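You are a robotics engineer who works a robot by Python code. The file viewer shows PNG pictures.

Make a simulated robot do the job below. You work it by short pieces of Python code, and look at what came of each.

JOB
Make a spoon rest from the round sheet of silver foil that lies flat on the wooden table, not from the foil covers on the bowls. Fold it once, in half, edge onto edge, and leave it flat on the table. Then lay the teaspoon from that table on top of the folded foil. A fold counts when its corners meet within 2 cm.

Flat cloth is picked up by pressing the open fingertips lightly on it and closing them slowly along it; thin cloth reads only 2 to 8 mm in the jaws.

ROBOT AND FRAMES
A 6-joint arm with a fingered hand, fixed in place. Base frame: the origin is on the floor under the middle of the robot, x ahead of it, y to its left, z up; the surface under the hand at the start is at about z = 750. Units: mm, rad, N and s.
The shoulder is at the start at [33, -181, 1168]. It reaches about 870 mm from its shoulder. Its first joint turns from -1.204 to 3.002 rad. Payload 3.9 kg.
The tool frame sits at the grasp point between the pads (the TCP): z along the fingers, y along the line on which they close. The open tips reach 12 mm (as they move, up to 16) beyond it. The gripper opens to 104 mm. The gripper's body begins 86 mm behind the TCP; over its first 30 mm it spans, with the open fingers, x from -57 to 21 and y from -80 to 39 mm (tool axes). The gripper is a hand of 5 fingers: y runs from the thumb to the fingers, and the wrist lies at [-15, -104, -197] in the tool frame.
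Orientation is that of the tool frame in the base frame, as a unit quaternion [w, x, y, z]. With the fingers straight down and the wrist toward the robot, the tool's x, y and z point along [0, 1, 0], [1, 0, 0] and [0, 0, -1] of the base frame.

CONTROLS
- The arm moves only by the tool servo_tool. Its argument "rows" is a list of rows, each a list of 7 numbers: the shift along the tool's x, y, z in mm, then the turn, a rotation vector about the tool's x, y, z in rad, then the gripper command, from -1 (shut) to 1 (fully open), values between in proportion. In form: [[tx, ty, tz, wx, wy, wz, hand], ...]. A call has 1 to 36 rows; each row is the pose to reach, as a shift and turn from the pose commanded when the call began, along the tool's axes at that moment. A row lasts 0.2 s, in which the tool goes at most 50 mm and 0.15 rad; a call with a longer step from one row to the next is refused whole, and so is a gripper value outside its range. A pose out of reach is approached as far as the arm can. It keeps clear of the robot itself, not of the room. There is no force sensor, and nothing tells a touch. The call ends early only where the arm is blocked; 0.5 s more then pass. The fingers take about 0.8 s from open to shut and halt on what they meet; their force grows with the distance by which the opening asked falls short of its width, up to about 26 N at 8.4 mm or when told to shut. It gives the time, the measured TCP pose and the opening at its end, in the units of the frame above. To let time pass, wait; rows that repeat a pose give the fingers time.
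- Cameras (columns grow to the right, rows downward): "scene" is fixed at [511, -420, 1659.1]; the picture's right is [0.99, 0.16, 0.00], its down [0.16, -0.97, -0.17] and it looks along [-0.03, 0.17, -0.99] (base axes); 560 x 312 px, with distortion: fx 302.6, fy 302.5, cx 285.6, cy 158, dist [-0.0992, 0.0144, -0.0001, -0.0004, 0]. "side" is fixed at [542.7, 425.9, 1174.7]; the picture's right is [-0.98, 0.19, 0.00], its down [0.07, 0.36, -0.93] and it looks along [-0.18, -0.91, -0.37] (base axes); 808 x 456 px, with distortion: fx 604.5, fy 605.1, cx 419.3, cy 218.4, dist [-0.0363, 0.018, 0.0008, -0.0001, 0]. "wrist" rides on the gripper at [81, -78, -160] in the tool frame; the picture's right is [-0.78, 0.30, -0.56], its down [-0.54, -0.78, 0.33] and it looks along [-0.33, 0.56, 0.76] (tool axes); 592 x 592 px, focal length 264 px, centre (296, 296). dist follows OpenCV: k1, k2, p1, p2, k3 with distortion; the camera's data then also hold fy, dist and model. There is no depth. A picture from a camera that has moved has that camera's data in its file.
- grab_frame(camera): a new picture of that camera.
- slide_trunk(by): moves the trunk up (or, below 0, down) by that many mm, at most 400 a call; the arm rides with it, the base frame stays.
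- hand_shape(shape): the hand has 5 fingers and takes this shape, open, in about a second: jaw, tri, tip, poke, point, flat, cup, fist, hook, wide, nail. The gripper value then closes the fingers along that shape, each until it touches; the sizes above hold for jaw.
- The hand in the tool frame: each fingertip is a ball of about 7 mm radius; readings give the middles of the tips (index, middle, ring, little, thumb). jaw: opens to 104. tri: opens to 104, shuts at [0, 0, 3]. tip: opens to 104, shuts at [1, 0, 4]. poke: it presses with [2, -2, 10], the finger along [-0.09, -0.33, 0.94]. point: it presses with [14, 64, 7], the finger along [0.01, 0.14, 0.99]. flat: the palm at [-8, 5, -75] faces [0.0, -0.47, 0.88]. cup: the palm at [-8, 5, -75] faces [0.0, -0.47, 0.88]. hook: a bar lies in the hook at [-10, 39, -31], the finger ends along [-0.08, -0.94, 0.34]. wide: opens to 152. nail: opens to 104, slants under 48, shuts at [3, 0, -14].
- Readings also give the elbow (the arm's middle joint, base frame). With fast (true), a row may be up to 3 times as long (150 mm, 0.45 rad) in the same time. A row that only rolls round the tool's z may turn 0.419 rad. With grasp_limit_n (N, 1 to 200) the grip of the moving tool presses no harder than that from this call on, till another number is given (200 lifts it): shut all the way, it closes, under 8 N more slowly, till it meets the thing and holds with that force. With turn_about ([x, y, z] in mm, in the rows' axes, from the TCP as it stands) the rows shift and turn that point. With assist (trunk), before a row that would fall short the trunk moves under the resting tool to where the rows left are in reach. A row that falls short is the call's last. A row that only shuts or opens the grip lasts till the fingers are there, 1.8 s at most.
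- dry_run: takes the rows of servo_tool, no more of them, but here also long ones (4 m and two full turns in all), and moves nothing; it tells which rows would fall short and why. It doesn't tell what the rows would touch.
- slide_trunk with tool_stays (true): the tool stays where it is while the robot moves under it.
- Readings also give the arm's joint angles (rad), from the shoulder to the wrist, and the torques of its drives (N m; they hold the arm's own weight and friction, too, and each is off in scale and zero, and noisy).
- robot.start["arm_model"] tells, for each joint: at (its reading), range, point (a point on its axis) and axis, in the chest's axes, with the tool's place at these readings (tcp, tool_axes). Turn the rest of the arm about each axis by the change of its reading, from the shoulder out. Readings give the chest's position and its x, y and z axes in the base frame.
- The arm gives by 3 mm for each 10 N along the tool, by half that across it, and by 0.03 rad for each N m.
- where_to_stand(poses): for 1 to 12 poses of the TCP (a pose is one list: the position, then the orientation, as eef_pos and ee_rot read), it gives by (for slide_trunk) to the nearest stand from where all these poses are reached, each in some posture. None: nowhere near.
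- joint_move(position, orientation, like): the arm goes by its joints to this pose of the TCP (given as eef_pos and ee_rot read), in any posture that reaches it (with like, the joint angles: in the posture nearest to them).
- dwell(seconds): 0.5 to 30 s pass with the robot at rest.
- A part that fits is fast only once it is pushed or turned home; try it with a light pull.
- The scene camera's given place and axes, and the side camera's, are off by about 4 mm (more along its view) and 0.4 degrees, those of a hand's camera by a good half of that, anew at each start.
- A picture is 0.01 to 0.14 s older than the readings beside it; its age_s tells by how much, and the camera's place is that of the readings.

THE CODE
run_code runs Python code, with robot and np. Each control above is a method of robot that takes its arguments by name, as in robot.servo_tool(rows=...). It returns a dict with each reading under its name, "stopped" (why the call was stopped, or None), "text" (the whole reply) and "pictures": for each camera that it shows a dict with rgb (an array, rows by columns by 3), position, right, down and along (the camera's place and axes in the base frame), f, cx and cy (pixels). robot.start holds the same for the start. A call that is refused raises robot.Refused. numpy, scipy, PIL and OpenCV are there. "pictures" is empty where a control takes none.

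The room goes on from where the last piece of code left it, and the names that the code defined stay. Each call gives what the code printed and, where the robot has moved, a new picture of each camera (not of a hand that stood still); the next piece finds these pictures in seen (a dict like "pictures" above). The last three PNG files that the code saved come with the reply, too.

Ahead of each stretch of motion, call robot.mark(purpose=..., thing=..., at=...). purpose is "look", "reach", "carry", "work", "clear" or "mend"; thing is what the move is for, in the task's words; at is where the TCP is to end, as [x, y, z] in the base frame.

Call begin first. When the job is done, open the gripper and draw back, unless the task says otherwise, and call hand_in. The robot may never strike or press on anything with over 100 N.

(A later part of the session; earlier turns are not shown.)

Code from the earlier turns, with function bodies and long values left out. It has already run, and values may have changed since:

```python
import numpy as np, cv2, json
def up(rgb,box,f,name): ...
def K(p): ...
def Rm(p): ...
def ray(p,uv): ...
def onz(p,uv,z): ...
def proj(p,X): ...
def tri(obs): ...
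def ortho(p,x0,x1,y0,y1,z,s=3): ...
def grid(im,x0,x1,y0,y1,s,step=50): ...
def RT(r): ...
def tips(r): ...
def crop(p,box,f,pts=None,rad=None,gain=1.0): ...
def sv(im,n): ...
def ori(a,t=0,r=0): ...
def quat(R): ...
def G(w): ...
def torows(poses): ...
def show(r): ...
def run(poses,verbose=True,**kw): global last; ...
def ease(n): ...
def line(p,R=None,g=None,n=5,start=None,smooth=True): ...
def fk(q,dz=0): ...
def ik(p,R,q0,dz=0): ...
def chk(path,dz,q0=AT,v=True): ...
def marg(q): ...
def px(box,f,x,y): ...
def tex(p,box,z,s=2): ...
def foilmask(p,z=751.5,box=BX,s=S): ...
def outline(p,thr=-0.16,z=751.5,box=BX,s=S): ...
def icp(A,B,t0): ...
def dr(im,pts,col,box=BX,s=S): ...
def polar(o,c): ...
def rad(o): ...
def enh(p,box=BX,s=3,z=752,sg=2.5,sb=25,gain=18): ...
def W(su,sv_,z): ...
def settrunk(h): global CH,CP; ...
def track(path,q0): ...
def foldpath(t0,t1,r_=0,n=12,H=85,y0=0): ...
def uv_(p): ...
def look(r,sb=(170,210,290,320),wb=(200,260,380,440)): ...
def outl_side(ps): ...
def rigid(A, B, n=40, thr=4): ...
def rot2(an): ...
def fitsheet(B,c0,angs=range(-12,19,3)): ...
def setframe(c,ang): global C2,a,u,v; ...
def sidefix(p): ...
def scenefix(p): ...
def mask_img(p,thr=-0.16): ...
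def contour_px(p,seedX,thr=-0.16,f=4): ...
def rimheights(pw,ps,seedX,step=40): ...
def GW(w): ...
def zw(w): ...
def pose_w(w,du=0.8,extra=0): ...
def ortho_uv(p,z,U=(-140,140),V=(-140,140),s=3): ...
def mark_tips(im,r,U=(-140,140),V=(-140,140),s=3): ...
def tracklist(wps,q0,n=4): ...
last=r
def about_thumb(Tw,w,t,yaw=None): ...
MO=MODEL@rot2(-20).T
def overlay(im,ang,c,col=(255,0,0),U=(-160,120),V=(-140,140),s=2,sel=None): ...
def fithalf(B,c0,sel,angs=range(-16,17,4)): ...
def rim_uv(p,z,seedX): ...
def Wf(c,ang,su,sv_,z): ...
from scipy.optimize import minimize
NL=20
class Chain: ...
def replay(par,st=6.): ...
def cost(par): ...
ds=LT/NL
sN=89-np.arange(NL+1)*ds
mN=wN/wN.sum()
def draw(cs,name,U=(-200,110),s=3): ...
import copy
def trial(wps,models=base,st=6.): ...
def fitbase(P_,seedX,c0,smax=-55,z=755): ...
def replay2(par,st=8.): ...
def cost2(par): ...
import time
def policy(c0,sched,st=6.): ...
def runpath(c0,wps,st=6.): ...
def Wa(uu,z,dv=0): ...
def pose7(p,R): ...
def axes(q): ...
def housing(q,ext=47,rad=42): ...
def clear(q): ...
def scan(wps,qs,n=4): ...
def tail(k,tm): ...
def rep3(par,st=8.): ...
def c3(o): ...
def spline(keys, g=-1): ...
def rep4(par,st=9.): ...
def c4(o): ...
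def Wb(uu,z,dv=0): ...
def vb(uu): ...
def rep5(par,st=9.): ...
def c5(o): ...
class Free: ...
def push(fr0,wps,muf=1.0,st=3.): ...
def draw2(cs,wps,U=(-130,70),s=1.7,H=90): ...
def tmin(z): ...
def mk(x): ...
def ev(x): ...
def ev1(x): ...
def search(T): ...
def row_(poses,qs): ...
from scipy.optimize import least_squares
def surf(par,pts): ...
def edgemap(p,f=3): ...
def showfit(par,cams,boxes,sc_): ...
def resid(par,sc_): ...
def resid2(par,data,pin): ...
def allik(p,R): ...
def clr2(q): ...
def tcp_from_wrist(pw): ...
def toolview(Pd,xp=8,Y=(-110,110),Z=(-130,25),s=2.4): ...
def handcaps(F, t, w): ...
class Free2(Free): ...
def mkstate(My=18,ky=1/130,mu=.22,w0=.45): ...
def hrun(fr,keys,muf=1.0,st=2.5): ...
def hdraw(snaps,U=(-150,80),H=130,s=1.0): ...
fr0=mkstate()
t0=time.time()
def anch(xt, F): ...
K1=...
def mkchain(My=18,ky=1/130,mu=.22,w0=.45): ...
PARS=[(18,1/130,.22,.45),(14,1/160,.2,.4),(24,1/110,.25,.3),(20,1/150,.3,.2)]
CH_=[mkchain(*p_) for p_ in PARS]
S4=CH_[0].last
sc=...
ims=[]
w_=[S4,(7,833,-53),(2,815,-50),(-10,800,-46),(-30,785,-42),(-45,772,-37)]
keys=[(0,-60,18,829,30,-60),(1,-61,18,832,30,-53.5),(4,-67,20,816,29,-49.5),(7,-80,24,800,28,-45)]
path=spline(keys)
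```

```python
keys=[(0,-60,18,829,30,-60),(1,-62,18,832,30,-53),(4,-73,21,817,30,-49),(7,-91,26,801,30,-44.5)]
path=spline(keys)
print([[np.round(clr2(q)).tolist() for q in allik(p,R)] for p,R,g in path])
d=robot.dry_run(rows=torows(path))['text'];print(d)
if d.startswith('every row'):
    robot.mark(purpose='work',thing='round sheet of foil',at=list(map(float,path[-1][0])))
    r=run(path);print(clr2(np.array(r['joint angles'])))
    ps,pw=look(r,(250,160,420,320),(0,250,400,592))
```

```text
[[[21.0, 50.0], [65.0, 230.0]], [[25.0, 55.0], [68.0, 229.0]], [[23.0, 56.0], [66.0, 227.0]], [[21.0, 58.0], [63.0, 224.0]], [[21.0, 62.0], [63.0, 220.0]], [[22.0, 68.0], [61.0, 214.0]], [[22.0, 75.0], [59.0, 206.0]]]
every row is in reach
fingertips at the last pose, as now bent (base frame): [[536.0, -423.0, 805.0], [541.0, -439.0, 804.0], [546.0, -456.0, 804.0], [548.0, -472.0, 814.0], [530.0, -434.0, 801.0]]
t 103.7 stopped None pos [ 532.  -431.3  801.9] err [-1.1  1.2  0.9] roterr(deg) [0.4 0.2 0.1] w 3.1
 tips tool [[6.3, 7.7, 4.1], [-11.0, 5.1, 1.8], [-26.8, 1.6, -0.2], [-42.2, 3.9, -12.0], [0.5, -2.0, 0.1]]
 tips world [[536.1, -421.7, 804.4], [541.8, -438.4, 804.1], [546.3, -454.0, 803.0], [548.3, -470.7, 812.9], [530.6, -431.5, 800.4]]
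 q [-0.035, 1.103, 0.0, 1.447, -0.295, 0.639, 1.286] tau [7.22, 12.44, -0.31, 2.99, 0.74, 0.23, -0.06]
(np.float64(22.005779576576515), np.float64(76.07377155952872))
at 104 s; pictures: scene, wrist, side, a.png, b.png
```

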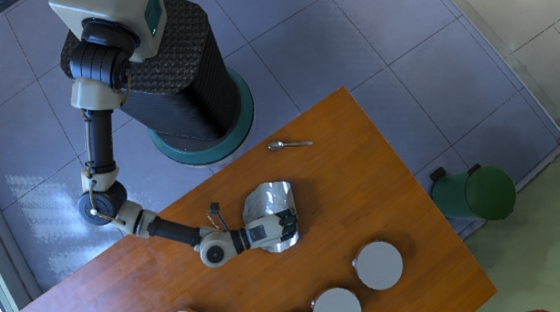

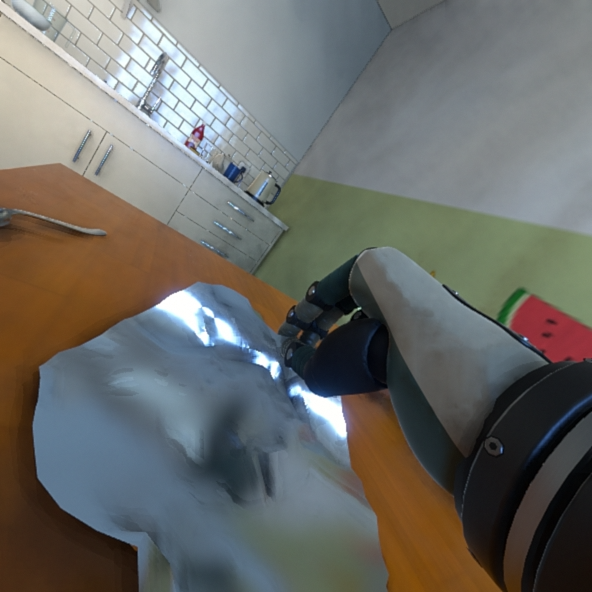

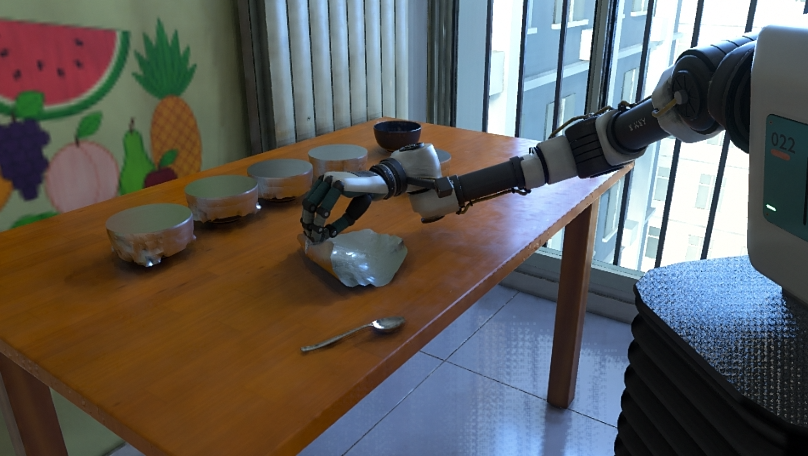

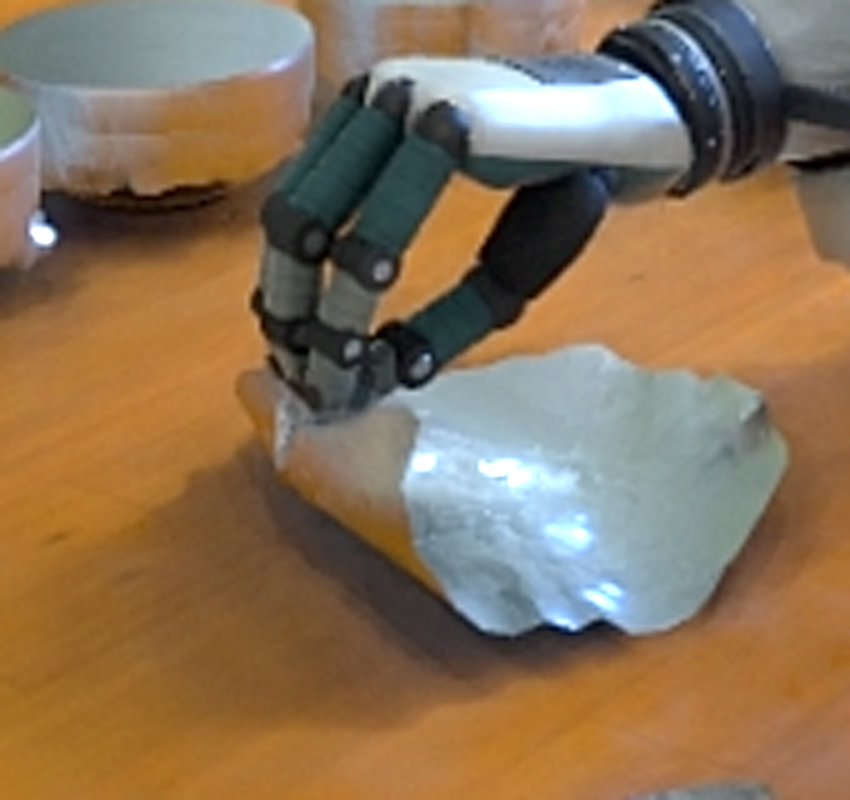

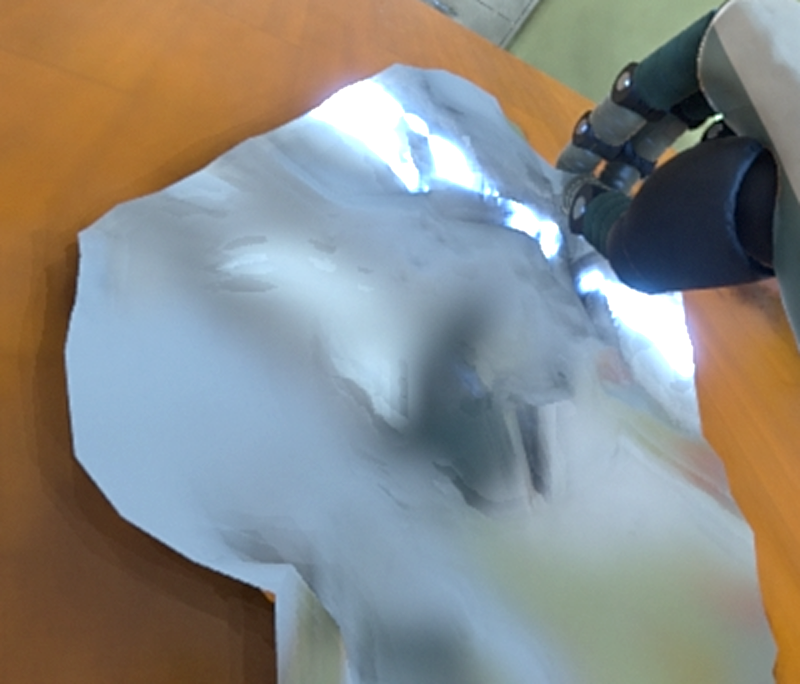

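```python
P27=dict(seen);cams=[sidefix(P27['side']),P27['wrist'],scenefix(P27['scene'])]
wpts=np.array([(40,366),(33,425),(37,480),(62,510),(100,532),(137,547),(58,352),(95,336),(125,318),(160,303),(180,290),(200,282),(225,287),(247,298),(262,320),(342,400),(347,440),(352,470),(377,515),(380,560),(388,590)],float)
spts=np.array([(410,380),(500,365),(560,350),(600,345),(630,368),(700,372),(750,385),(772,420),(788,460),(745,540),(700,612),(660,632),(630,633),(600,620),(570,627),(545,622),(515,636),(480,628),(445,595),(415,540),(405,485),(415,425)],float)/5+[250,160]-.5
pinch=np.array(last['eef_pos'])+RT(last)[0].apply([0,2,2])
o=least_squares(resid2,np.r_[-120,38,-15,0,-25,-22,-12,0,15,40,95,150],args=([(cams[0],spts,1.6),(cams[1],wpts,.5)],pinch),x_scale=3,loss='soft_l1',f_scale=2)
PF27=o.x;print(o.cost,PF27.round(1))
sv(showfit(PF27,cams,[(285,210,420,305),(0,270,420,592),(232,170,310,262)],[5,1.6,5]),'a')
print(uv_(surf(PF27,np.c_[np.arange(-100,101,20.),np.zeros(11)])).round(),uv_(pinch[None]))
```

```text
100.83036590996 [-113.1   38.2  -18.8    4.8  -39.   -26.8    0.3   12.4    6.    39.1  111.3  185.4]
[[-210.   71.  775.]
 [-194.   65.  764.]
 [-177.   59.  755.]
 [-158.   53.  752.]
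 [-140.   47.  752.]
 [-121.   40.  755.]
 [-102.   34.  759.]
 [ -84.   28.  763.]
 [ -70.   22.  777.]
 [ -73.   21.  796.]
 [ -88.   23.  808.]] [[-88.4  27.3 801.9]]
at 104 s; pictures: a.png
```

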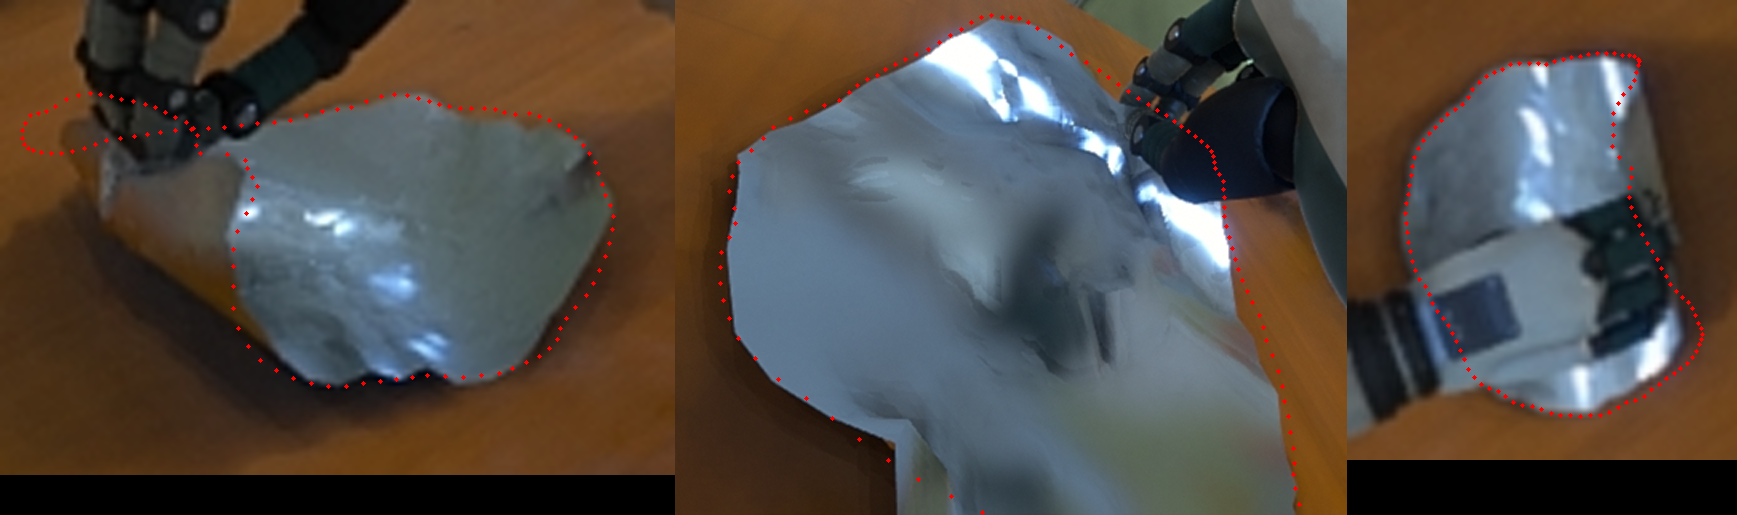

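```python
keys=[(0,-91,26,801,30,-44.5),(3,-107,31,787,30,-41),(6,-116,34,775,31,-35),(8,-104,31,773,32,-33),(12,-40,15,772,36,-28),(16,15,2,772,38,-24)]
path=spline(keys)
for p,R,g in path: print(uv_(p[None])[0].round(),[np.round(clr2(q)).tolist() for q in allik(p,R)])
print(robot.dry_run(rows=torows(path))['text'])
for uu,vv,yaw in [(15,2,38),(15,2,27),(-40,10,27),(-130,22,27),(-145,25,27),(-30,105,27),(-55,-90,27)]:
    print(uu,vv,yaw,[(q.round(1).tolist(),np.round(clr2(q)).tolist()) for q in allik(W(uu,vv,762),ori(yaw,0))])
```

```text
[-97.  28. 796.] [[20.0, 81.0], [55.0, 198.0]]
[-103.   30.  791.] [[20.0, 87.0], [51.0, 190.0]]
[-107.   31.  787.] [[21.0, 94.0], [47.0, 181.0]]
[-111.   32.  782.] [[24.0, 101.0], [44.0, 173.0]]
[-115.   34.  778.] [[27.0, 106.0], [43.0, 169.0]]
[-116.   34.  775.] [[30.0, 108.0], [44.0, 170.0]]
[-112.   33.  774.] [[32.0, 99.0], [51.0, 185.0]]
[-104.   31.  773.] [[35.0, 87.0], [59.0, 203.0]]
[-92.  28. 773.] [[39.0, 75.0], [67.0, 222.0]]
[-75.  24. 772.] [[43.0, 64.0], [74.0, 238.0]]
[-57.  19. 772.] [[48.0, 56.0], [78.0, 248.0]]
[-40.  15. 772.] [[52.0, 53.0], [81.0, 254.0]]
[-25.  11. 772.] [[56.0, 51.0], [83.0, 257.0]]
[-11.   8. 772.] [[60.0, 52.0], [85.0, 259.0]]
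[  2.   5. 772.] [[63.0, 53.0], [86.0, 260.0]]
[ 15.   2. 772.] [[66.0, 55.0], [87.0, 260.0]]
every row is in reach
fingertips at the last pose, as now bent (base frame): [[635.0, -380.0, 773.0], [642.0, -395.0, 773.0], [650.0, -410.0, 774.0], [656.0, -424.0, 786.0], [630.0, -391.0, 772.0]]
15 2 38 [([1.0, 0.7, 0.0, 0.9, -2.1, 1.4, 2.1], [135.0, 85.0]), ([-1.0, 2.4, 0.0, 1.2, 0.7, 0.6, 1.3], [132.0, 285.0])]
15 2 27 [([0.9, 0.7, 0.0, 1.0, -2.2, 1.4, 2.3], [142.0, 72.0]), ([-0.9, 2.4, 0.0, 1.4, 0.8, 0.4, 1.3], [131.0, 294.0])]
-40 10 27 [([0.7, 0.8, 0.0, 1.2, -2.0, 1.3, 2.4], [143.0, 70.0]), ([-0.8, 2.2, 0.0, 1.5, 0.5, 0.4, 1.3], [131.0, 293.0])]
-130 22 27 [([0.4, 1.1, 0.0, 1.3, -1.6, 1.1, 2.4], [143.0, 116.0]), ([-0.5, 1.9, 0.0, 1.5, -0.3, 0.5, 1.8], [131.0, 263.0])]
-145 25 27 [([0.3, 1.2, 0.0, 1.3, -1.5, 1.1, 2.3], [142.0, 135.0]), ([-0.5, 1.8, 0.0, 1.5, -0.5, 0.5, 1.9], [132.0, 252.0])]
-30 105 27 [([0.5, 0.9, 0.0, 1.6, -2.0, 1.3, 2.7], [154.0, 52.0])]
-55 -90 27 [([1.2, 0.8, 0.0, 0.4, -2.2, 1.3, 1.9], [132.0, 132.0]), ([-1.1, 2.3, 0.0, 0.8, 0.7, 0.8, 1.4], [130.0, 254.0])]
at 104 s; pictures: scene, wrist, side
```

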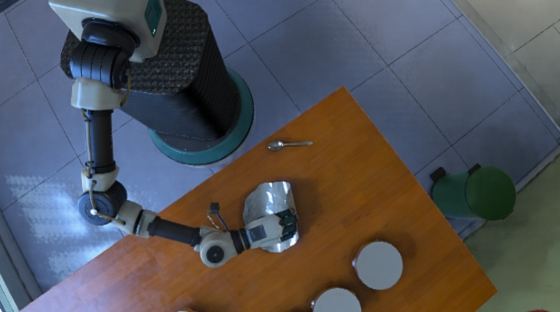

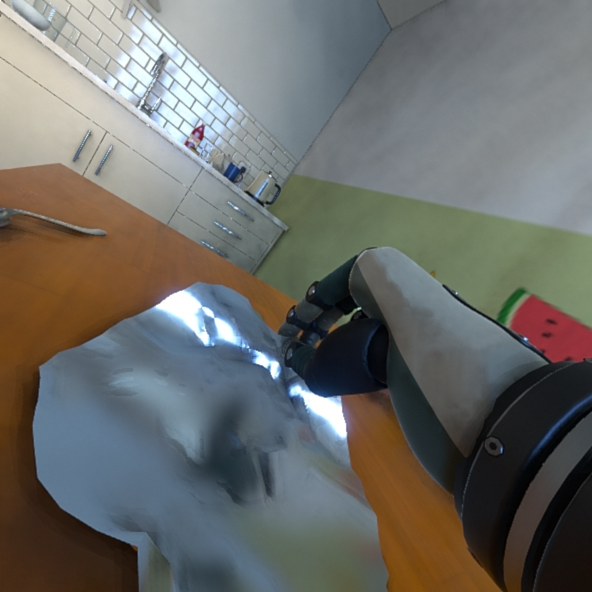

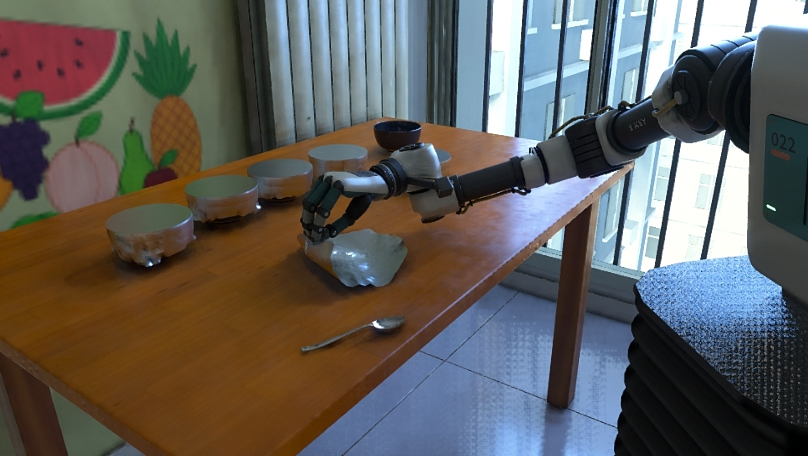

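```python
robot.mark(purpose='work',thing='round sheet of foil',at=list(map(float,path[-1][0])))
r=run(path);print(clr2(np.array(r['joint angles'])))
ps,pw=look(r,(210,170,380,330),(0,250,400,592))
```

```text
t 108.3 stopped None pos [ 630.8 -390.6  773.7] err [-2.2 -1.   1.7] roterr(deg) [ 0.2 -0.1 -0.1] w 3.2
 tips tool [[6.3, 7.7, 4.1], [-11.0, 5.1, 1.8], [-26.8, 1.6, -0.2], [-42.2, 3.9, -12.0], [0.5, -2.0, 0.1]]
 tips world [[633.8, -380.3, 773.1], [641.8, -396.0, 774.1], [648.4, -410.9, 774.5], [655.7, -424.7, 786.1], [629.1, -391.3, 772.8]]
 q [0.752, 0.735, 0.0, 0.939, -1.539, 1.162, 1.871] tau [13.65, 8.63, -0.34, 6.18, 1.66, -0.41, -0.12]
(np.float64(64.77801832178864), np.float64(53.26066578407358))
at 108 s; pictures: scene, wrist, side, a.png, b.png
```

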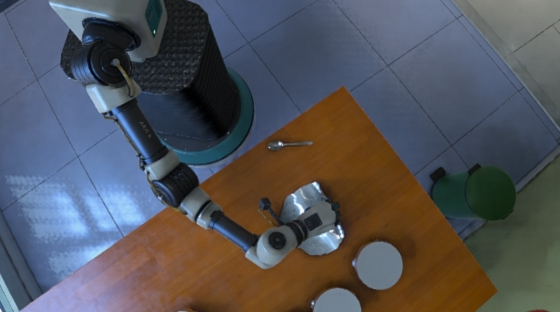

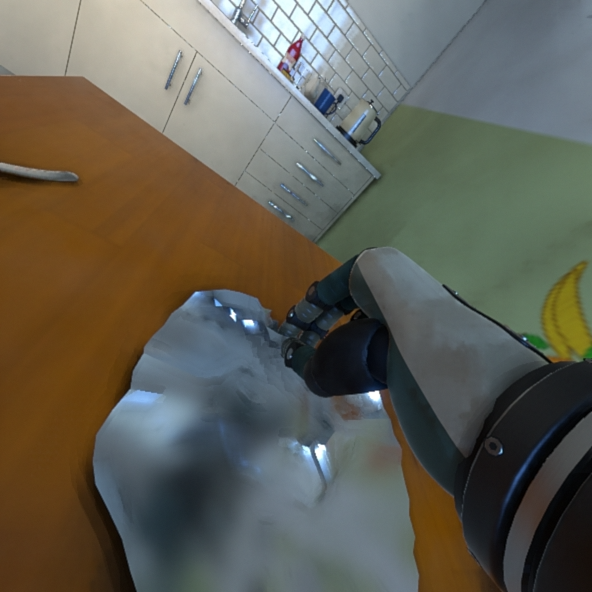

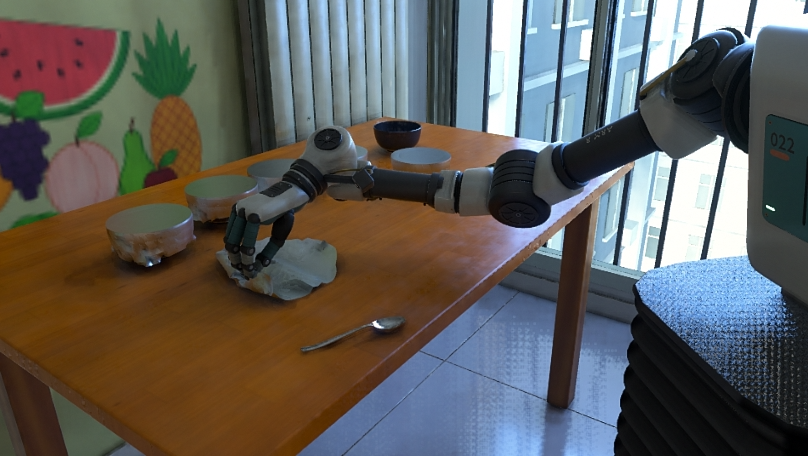

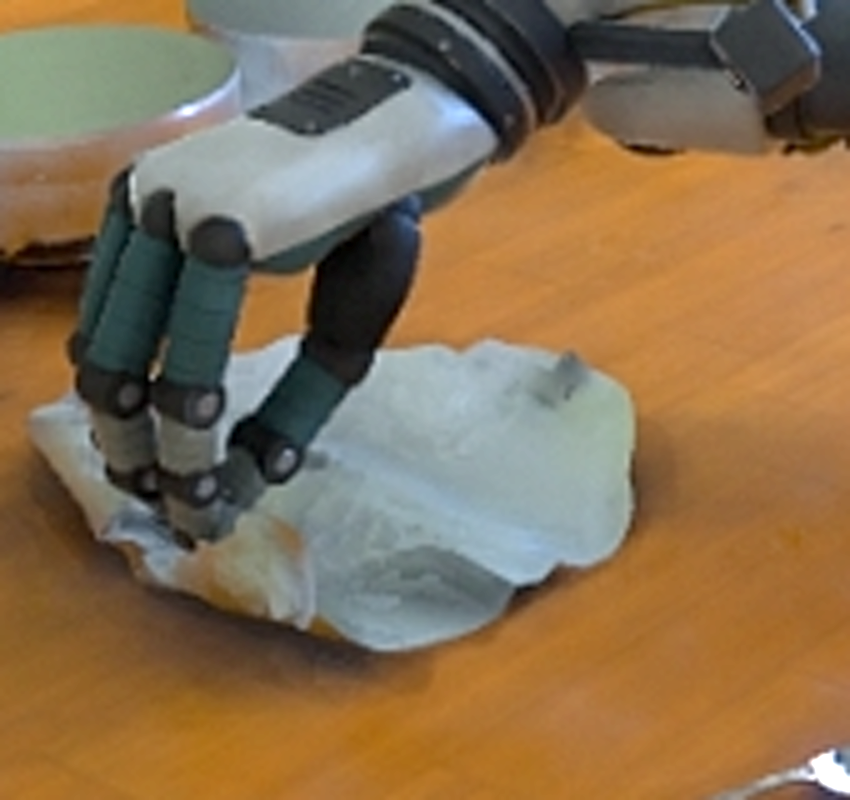

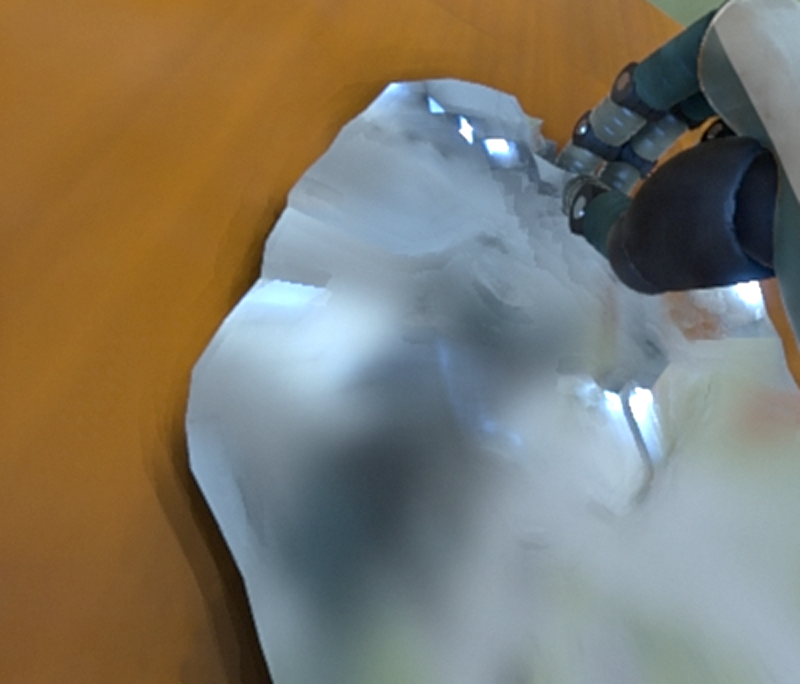

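```python
P28=dict(seen);cams=[sidefix(P28['side']),P28['wrist'],scenefix(P28['scene'])]
wpts=np.array([(195,291),(215,289),(245,294),(258,298),(172,313),(146,345),(132,372),(131,388),(112,410),(96,436),(94,475),(105,505),(123,543),(135,590),(380,392),(386,415),(401,448),(408,490),(414,540),(418,590)],float)
spts=np.array([(75,392),(235,350),(295,337),(380,347),(440,345),(490,340),(540,352),(590,365),(625,388),(635,430),(632,520),(600,562),(560,565),(515,588),(490,622),(440,643),(385,652),(345,640),(315,617),(310,550)],float)/5+[210,170]-.5
pinch=np.array(last['eef_pos'])+RT(last)[0].apply([0,2,2])
o=least_squares(resid2,np.r_[-50,12,-8,0,-35,-30,-15,0,0,10,70,150],args=([(cams[0],spts,1.6),(cams[1],wpts,.5)],pinch),x_scale=3,loss='soft_l1',f_scale=2)
PF28=o.x;print(o.cost,PF28.round(1))
sv(showfit(PF28,cams,[(205,220,345,310),(50,270,450,592),(270,170,355,262)],[5,1.6,5]),'a')
print(uv_(surf(PF28,np.c_[np.arange(-100,101,20.),np.zeros(11)])).round(),uv_(pinch[None]))
sv(crop(P28['side'],(210,235,310,305),10,None,7,1.6),'b')
sv(ortho_uv(cams[2],765,(-170,70),(-120,140),3),'c')
```

```text
83.56134851586513 [-28.9 -18.4   9.7  -9.8  -8.5  -8.9  -3.4  -5.1   0.5  29.1 116.4 218.5]
[[-128.  -35.  763.]
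 [-108.  -32.  760.]
 [ -89.  -29.  757.]
 [ -69.  -25.  755.]
 [ -49.  -22.  754.]
 [ -30.  -18.  753.]
 [ -10.  -15.  752.]
 [  10.  -12.  754.]
 [  26.   -8.  764.]
 [  24.   -5.  783.]
 [   7.   -2.  790.]] [[ 15.3   2.5 772.7]]
at 108 s; pictures: a.png, b.png, c.png
```

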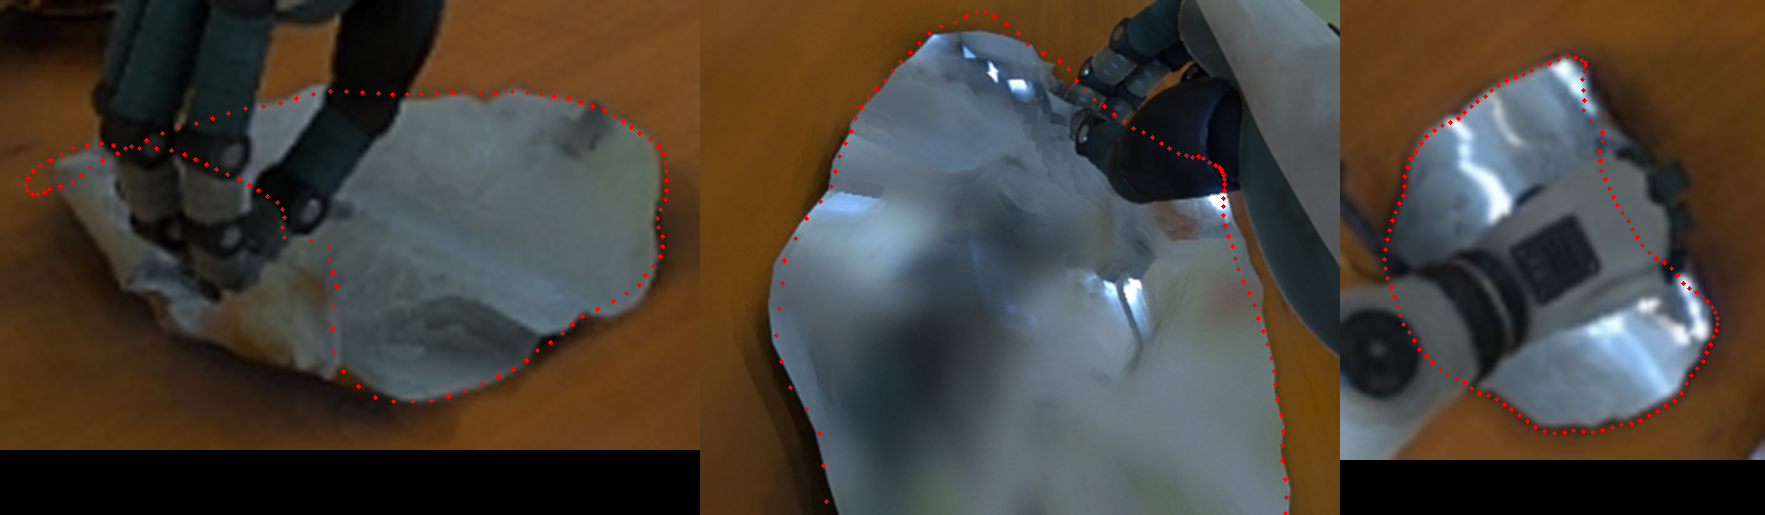

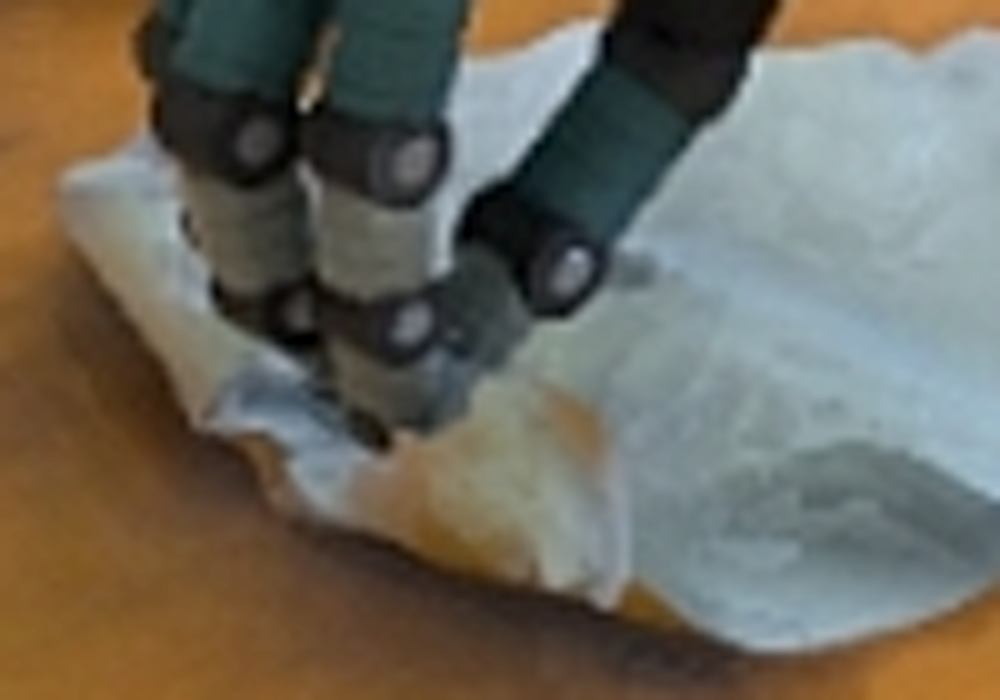

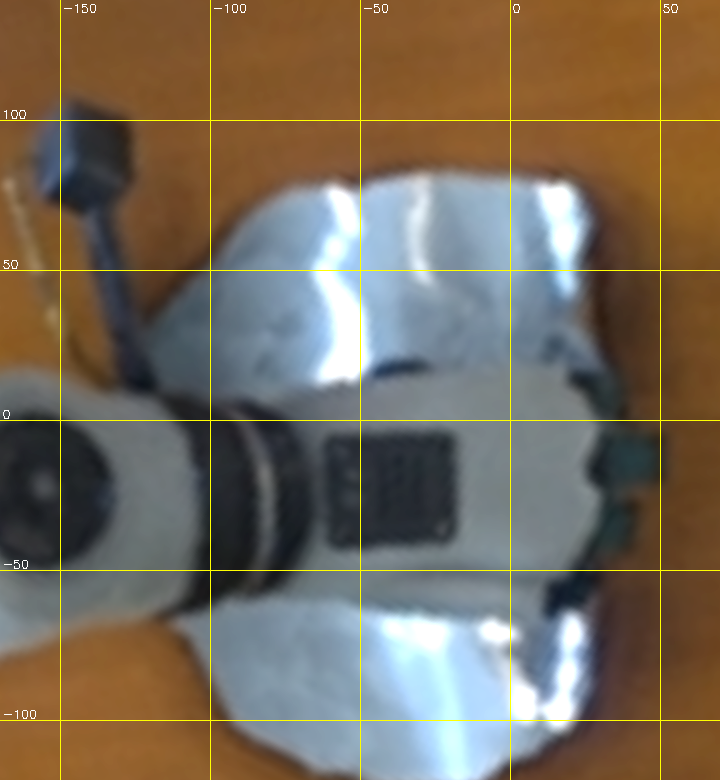

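```python
def about_fing(Fw,w,t,yaw,r_=0):
    R=ori(yaw,t,r_);return (np.array(Fw)-R.apply([0,7+0.5*w,3.6]),R,G(w))
path=spline([(0,15,2,772,38,-24),(2,14.5,2,768,41,-12),(4,14,2,763.3,44,0)])
F0=W(22.5,3.5,762)
for w_,t_,yw in [(12,2,45),(32,4,46),(56,5.5,46),(80,6.5,46),(98,7,46),(104,7,46)]:
    path.append(about_fing(F0,w_,t_,yw))
print([[np.round(clr2(q)).tolist() for q in allik(p,R)] for p,R,g in path[::3]])
d=robot.dry_run(rows=torows(path))['text'];print(d)
if d.startswith('every row'):
    robot.mark(purpose='work',thing='round sheet of foil',at=list(map(float,path[-1][0])))
    r=run(path)
    ps,pw=look(r,(200,170,370,330),(60,230,420,592))
```

```text
[[[85.0, 65.0], [99.0, 267.0]], [[134.0, 94.0], [133.0, 281.0]], [[154.0, 102.0], [152.0, 290.0]], [[161.0, 102.0], [160.0, 295.0]]]
every row is in reach
fingertips at the last pose, as now bent (base frame): [[597.0, -417.0, 769.0], [607.0, -430.0, 771.0], [617.0, -444.0, 774.0], [630.0, -451.0, 785.0], [595.0, -428.0, 774.0]]
t 110.8 stopped None pos [ 595.5 -425.   774.8] err [-2.3  0.8  2. ] roterr(deg) [ 0.2  0.3 -0.1] w 102.4
 tips tool [[6.5, 58.0, 3.2], [-11.2, 58.5, 4.7], [-28.3, 58.6, 0.7], [-42.3, 52.9, -18.4], [0.3, -59.0, 2.3]]
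 tips world [[630.5, -379.4, 764.5], [643.5, -391.4, 762.9], [656.2, -402.9, 766.7], [664.0, -415.1, 786.3], [554.4, -467.1, 779.8]]
 q [1.026, 0.714, 0.0, 0.859, -2.176, 1.613, 1.953] tau [16.42, 6.6, -0.3, 6.21, 1.5, -0.27, -0.11]
at 111 s; pictures: scene, wrist, side, a.png, b.png
```

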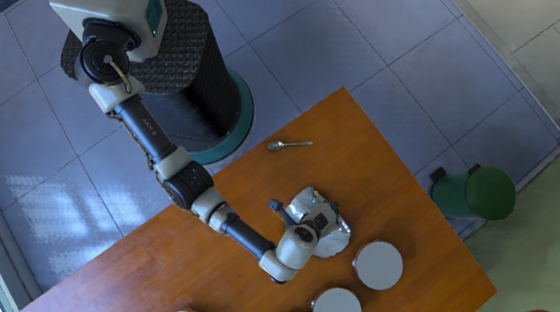

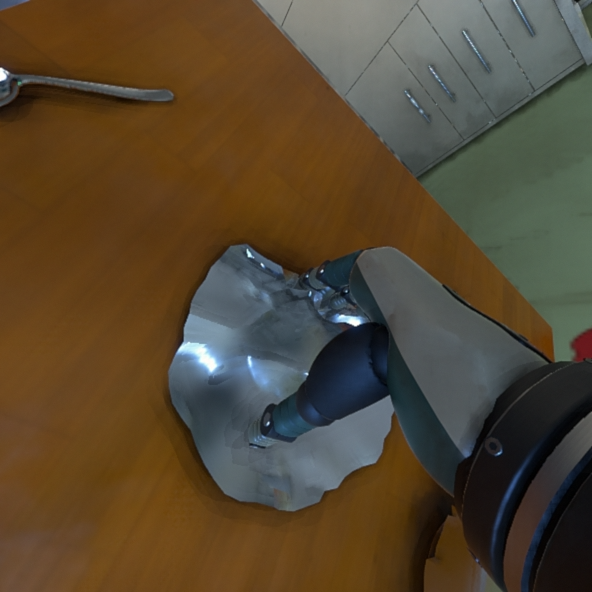

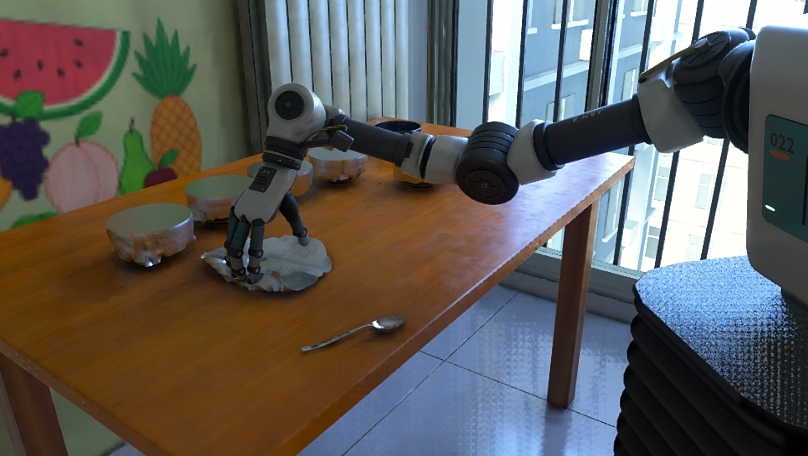

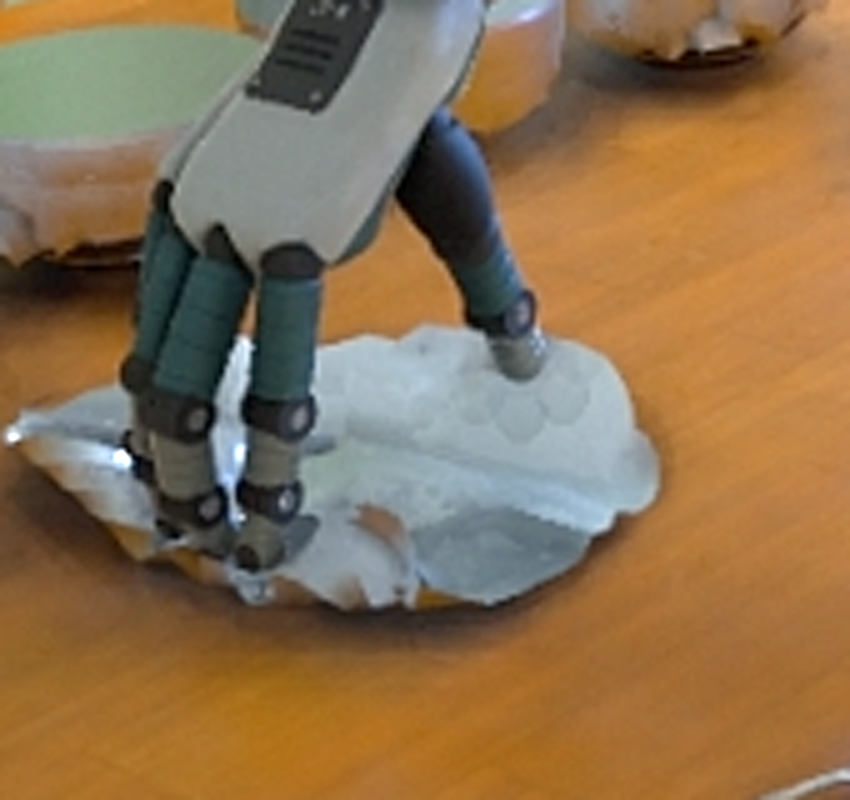

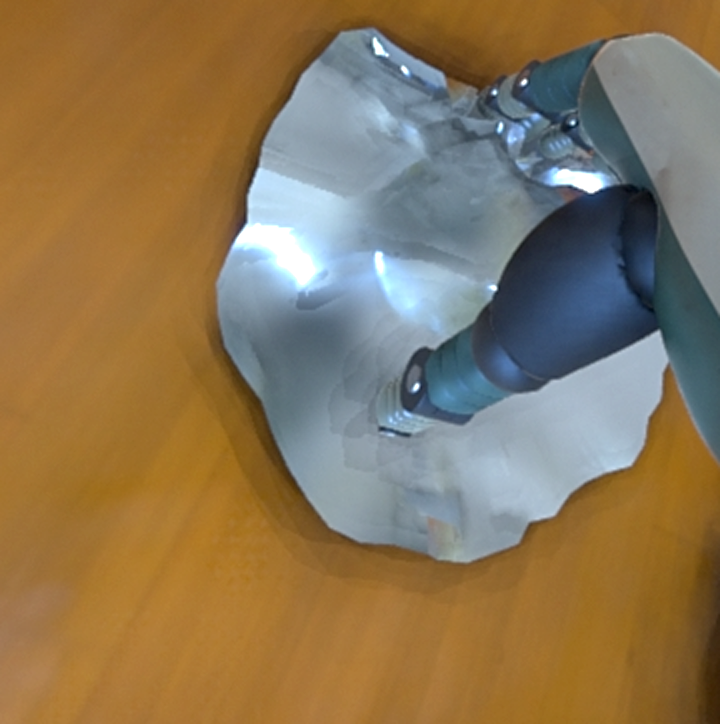

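```python
P29=dict(seen);cams=[sidefix(P29['side']),P29['wrist'],scenefix(P29['scene'])]
sv(crop(P29['wrist'],(220,230,390,350),6,None,7,1.3),'a')
sv(crop(P29['side'],(198,240,298,305),10,None,7,1.6),'b')
U=(-170,70);V=(-150,110)
im=ortho_uv(cams[1],762,U,V,2.4);im2=ortho_uv(cams[2],765,U,V,2.4)
fb=fitbase(P29,W(-90,10,760)[None],(-30,-18),smax=-20,z=762)
f=fb['wrist'];overlay(im,f[1],f[2],U=U,V=V,s=2.4);overlay(im2,f[1],f[2],U=U,V=V,s=2.4)
sv(np.hstack([im,im2]),'c');print(uv_(tips(last)).round(1))
```

```text
wrist (2.4, -12.5, array([-21.5, -30.8])) landing [-117.9   -3.3] rim [-122.8   -2.3]
side (2.7, -10.8, array([-12.7, -19.4])) landing [-109.8    5.2] rim [-114.7    6.1]
[[ 19.   11.7 764.5]
 [ 22.4  -5.7 762.9]
 [ 25.9 -22.4 766.7]
 [ 25.1 -36.9 786.3]
 [-94.1 -14.5 779.8]]
at 111 s; pictures: a.png, b.png, c.png
```

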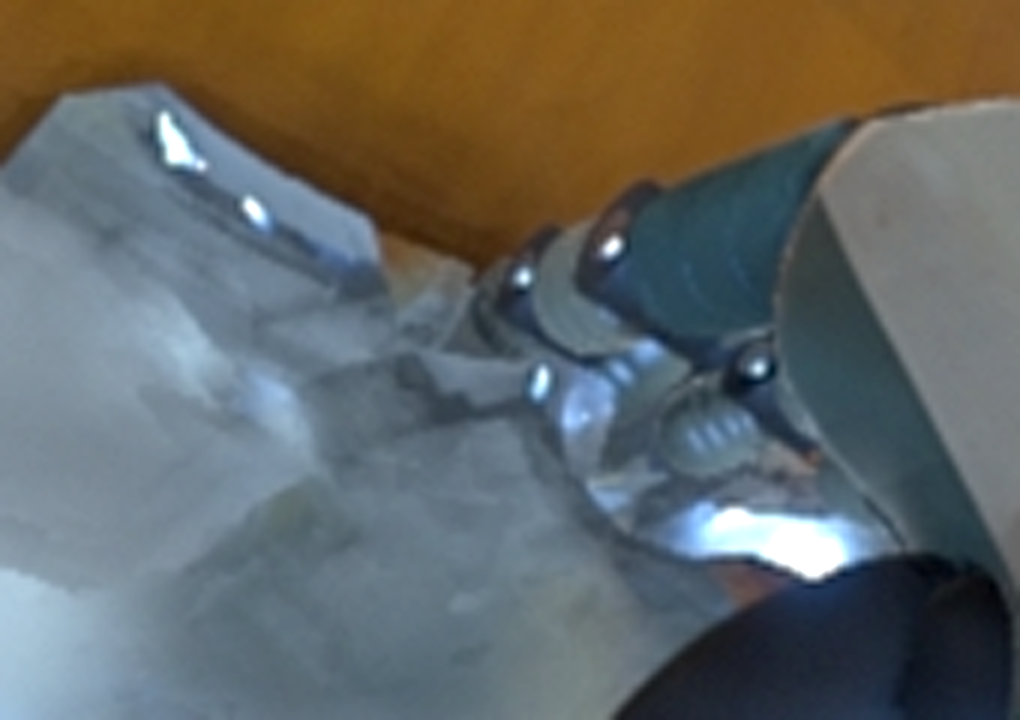

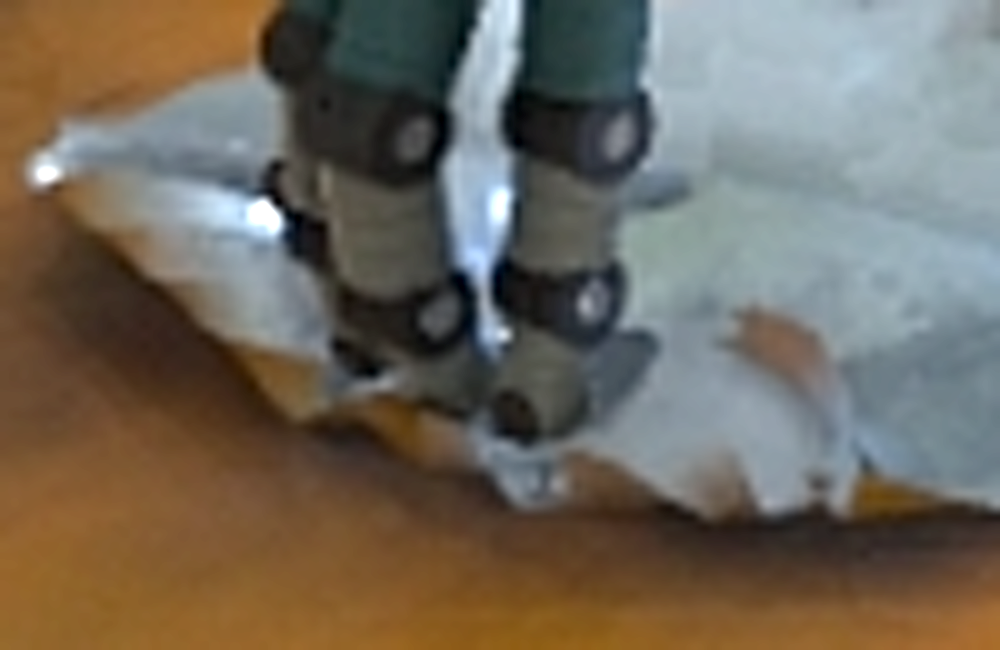

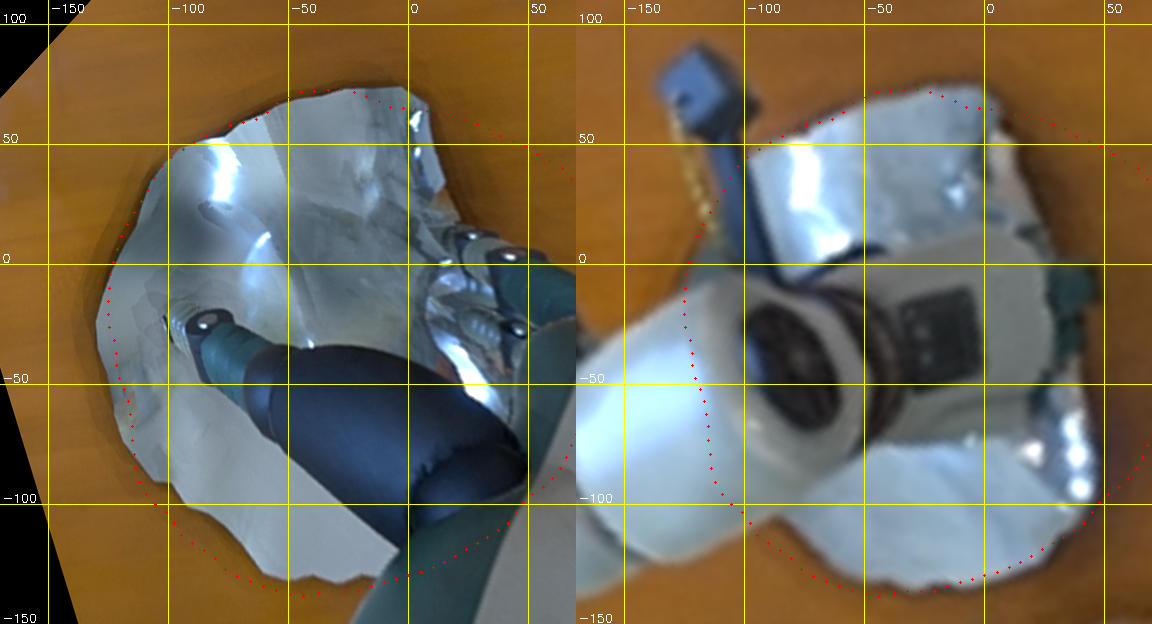

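```python
cw=contour_px(P29['wrist'],W(-70,20,765)[None])
k=((cw[:,0]<226)&(cw[:,1]>250))|((cw[:,1]>405)&(cw[:,0]<392)&(cw[:,1]<520)&((cw[:,0]>380)|(cw[:,1]>455)))
wpts=cw[k][::25];print(len(wpts))
spts=np.array([(75,392),(110,378),(320,345),(365,335),(395,340),(425,325),(460,328),(575,340),(610,360),(630,395),(637,425),(655,450),(660,485),(645,510),(615,515),(590,540),(570,570),(520,595),(480,604),(440,598)],float)/5+[200,170]-.5
scp=uv2=np.array([(-90,52),(-60,65),(-30,73),(-5,73),(-80,-110),(-55,-130),(-20,-133),(15,-125),(35,-108)],float)
scp=proj(cams[2],np.array([W(a_,b_,765) for a_,b_ in scp]))
outs=[]
for y0 in (-10,5,15,25,35,45):
    o=least_squares(resid2,np.r_[-28,-30,y0,12-y0,-25,-20,-10,0,0,10,70,150],args=([(cams[0],spts,1.6),(cams[1],wpts,.8),(cams[2],scp,2.)],None),x_scale=3,loss='soft_l1',f_scale=2)
    outs.append((o.cost,o.x));print(y0,round(o.cost),o.x.round(0))
PF29=min(outs,key=lambda x:x[0])[1]
sv(showfit(PF29,cams,[(198,220,345,310),(150,230,420,530),(270,170,360,265)],[5,1.8,5]),'a')
print(uv_(surf(PF29,np.c_[np.arange(-100,101,20.),np.zeros(11)])).round())
plt_=np.full((520,520,3),255,np.uint8)
for i,(x,y) in enumerate(MO): cv2.circle(plt_,(int(260+2.3*x),int(260-2.3*y)),1,(255,0,0),-1)
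sv(plt_,'b')
```

```text
72
-10 410 [-22. -32. -11.  -2. -25. -21.  -3.  11.  12.  27.  56.  97.]
5 115 [-22. -28.  25.   0. -10.  -9.  -1. -10.   8.  18.  29.  40.]
15 115 [-22. -28.  25.  -1. -10.  -9.   0. -11.   7.  19.  31.  44.]
25 107 [-22. -28.  26.   5.  -7.  -7. -11.  11.   2.   5.  27.  50.]
35 122 [-21. -29.  25.  -9. -22. -21.  18.  -8.   3.  25.  50.  76.]
45 193 [-23. -30.  27. -22.  30.  -9.   1.   2.  14.  55. 100. 144.]
[[-112.  -73.  763.]
 [ -94.  -64.  760.]
 [ -77.  -55.  757.]
 [ -59.  -46.  754.]
 [ -41.  -38.  752.]
 [ -23.  -29.  753.]
 [  -5.  -20.  756.]
 [  12.  -11.  757.]
 [  30.   -2.  759.]
 [  47.    6.  766.]
 [  62.   12.  778.]]
at 111 s; pictures: a.png, b.png
```

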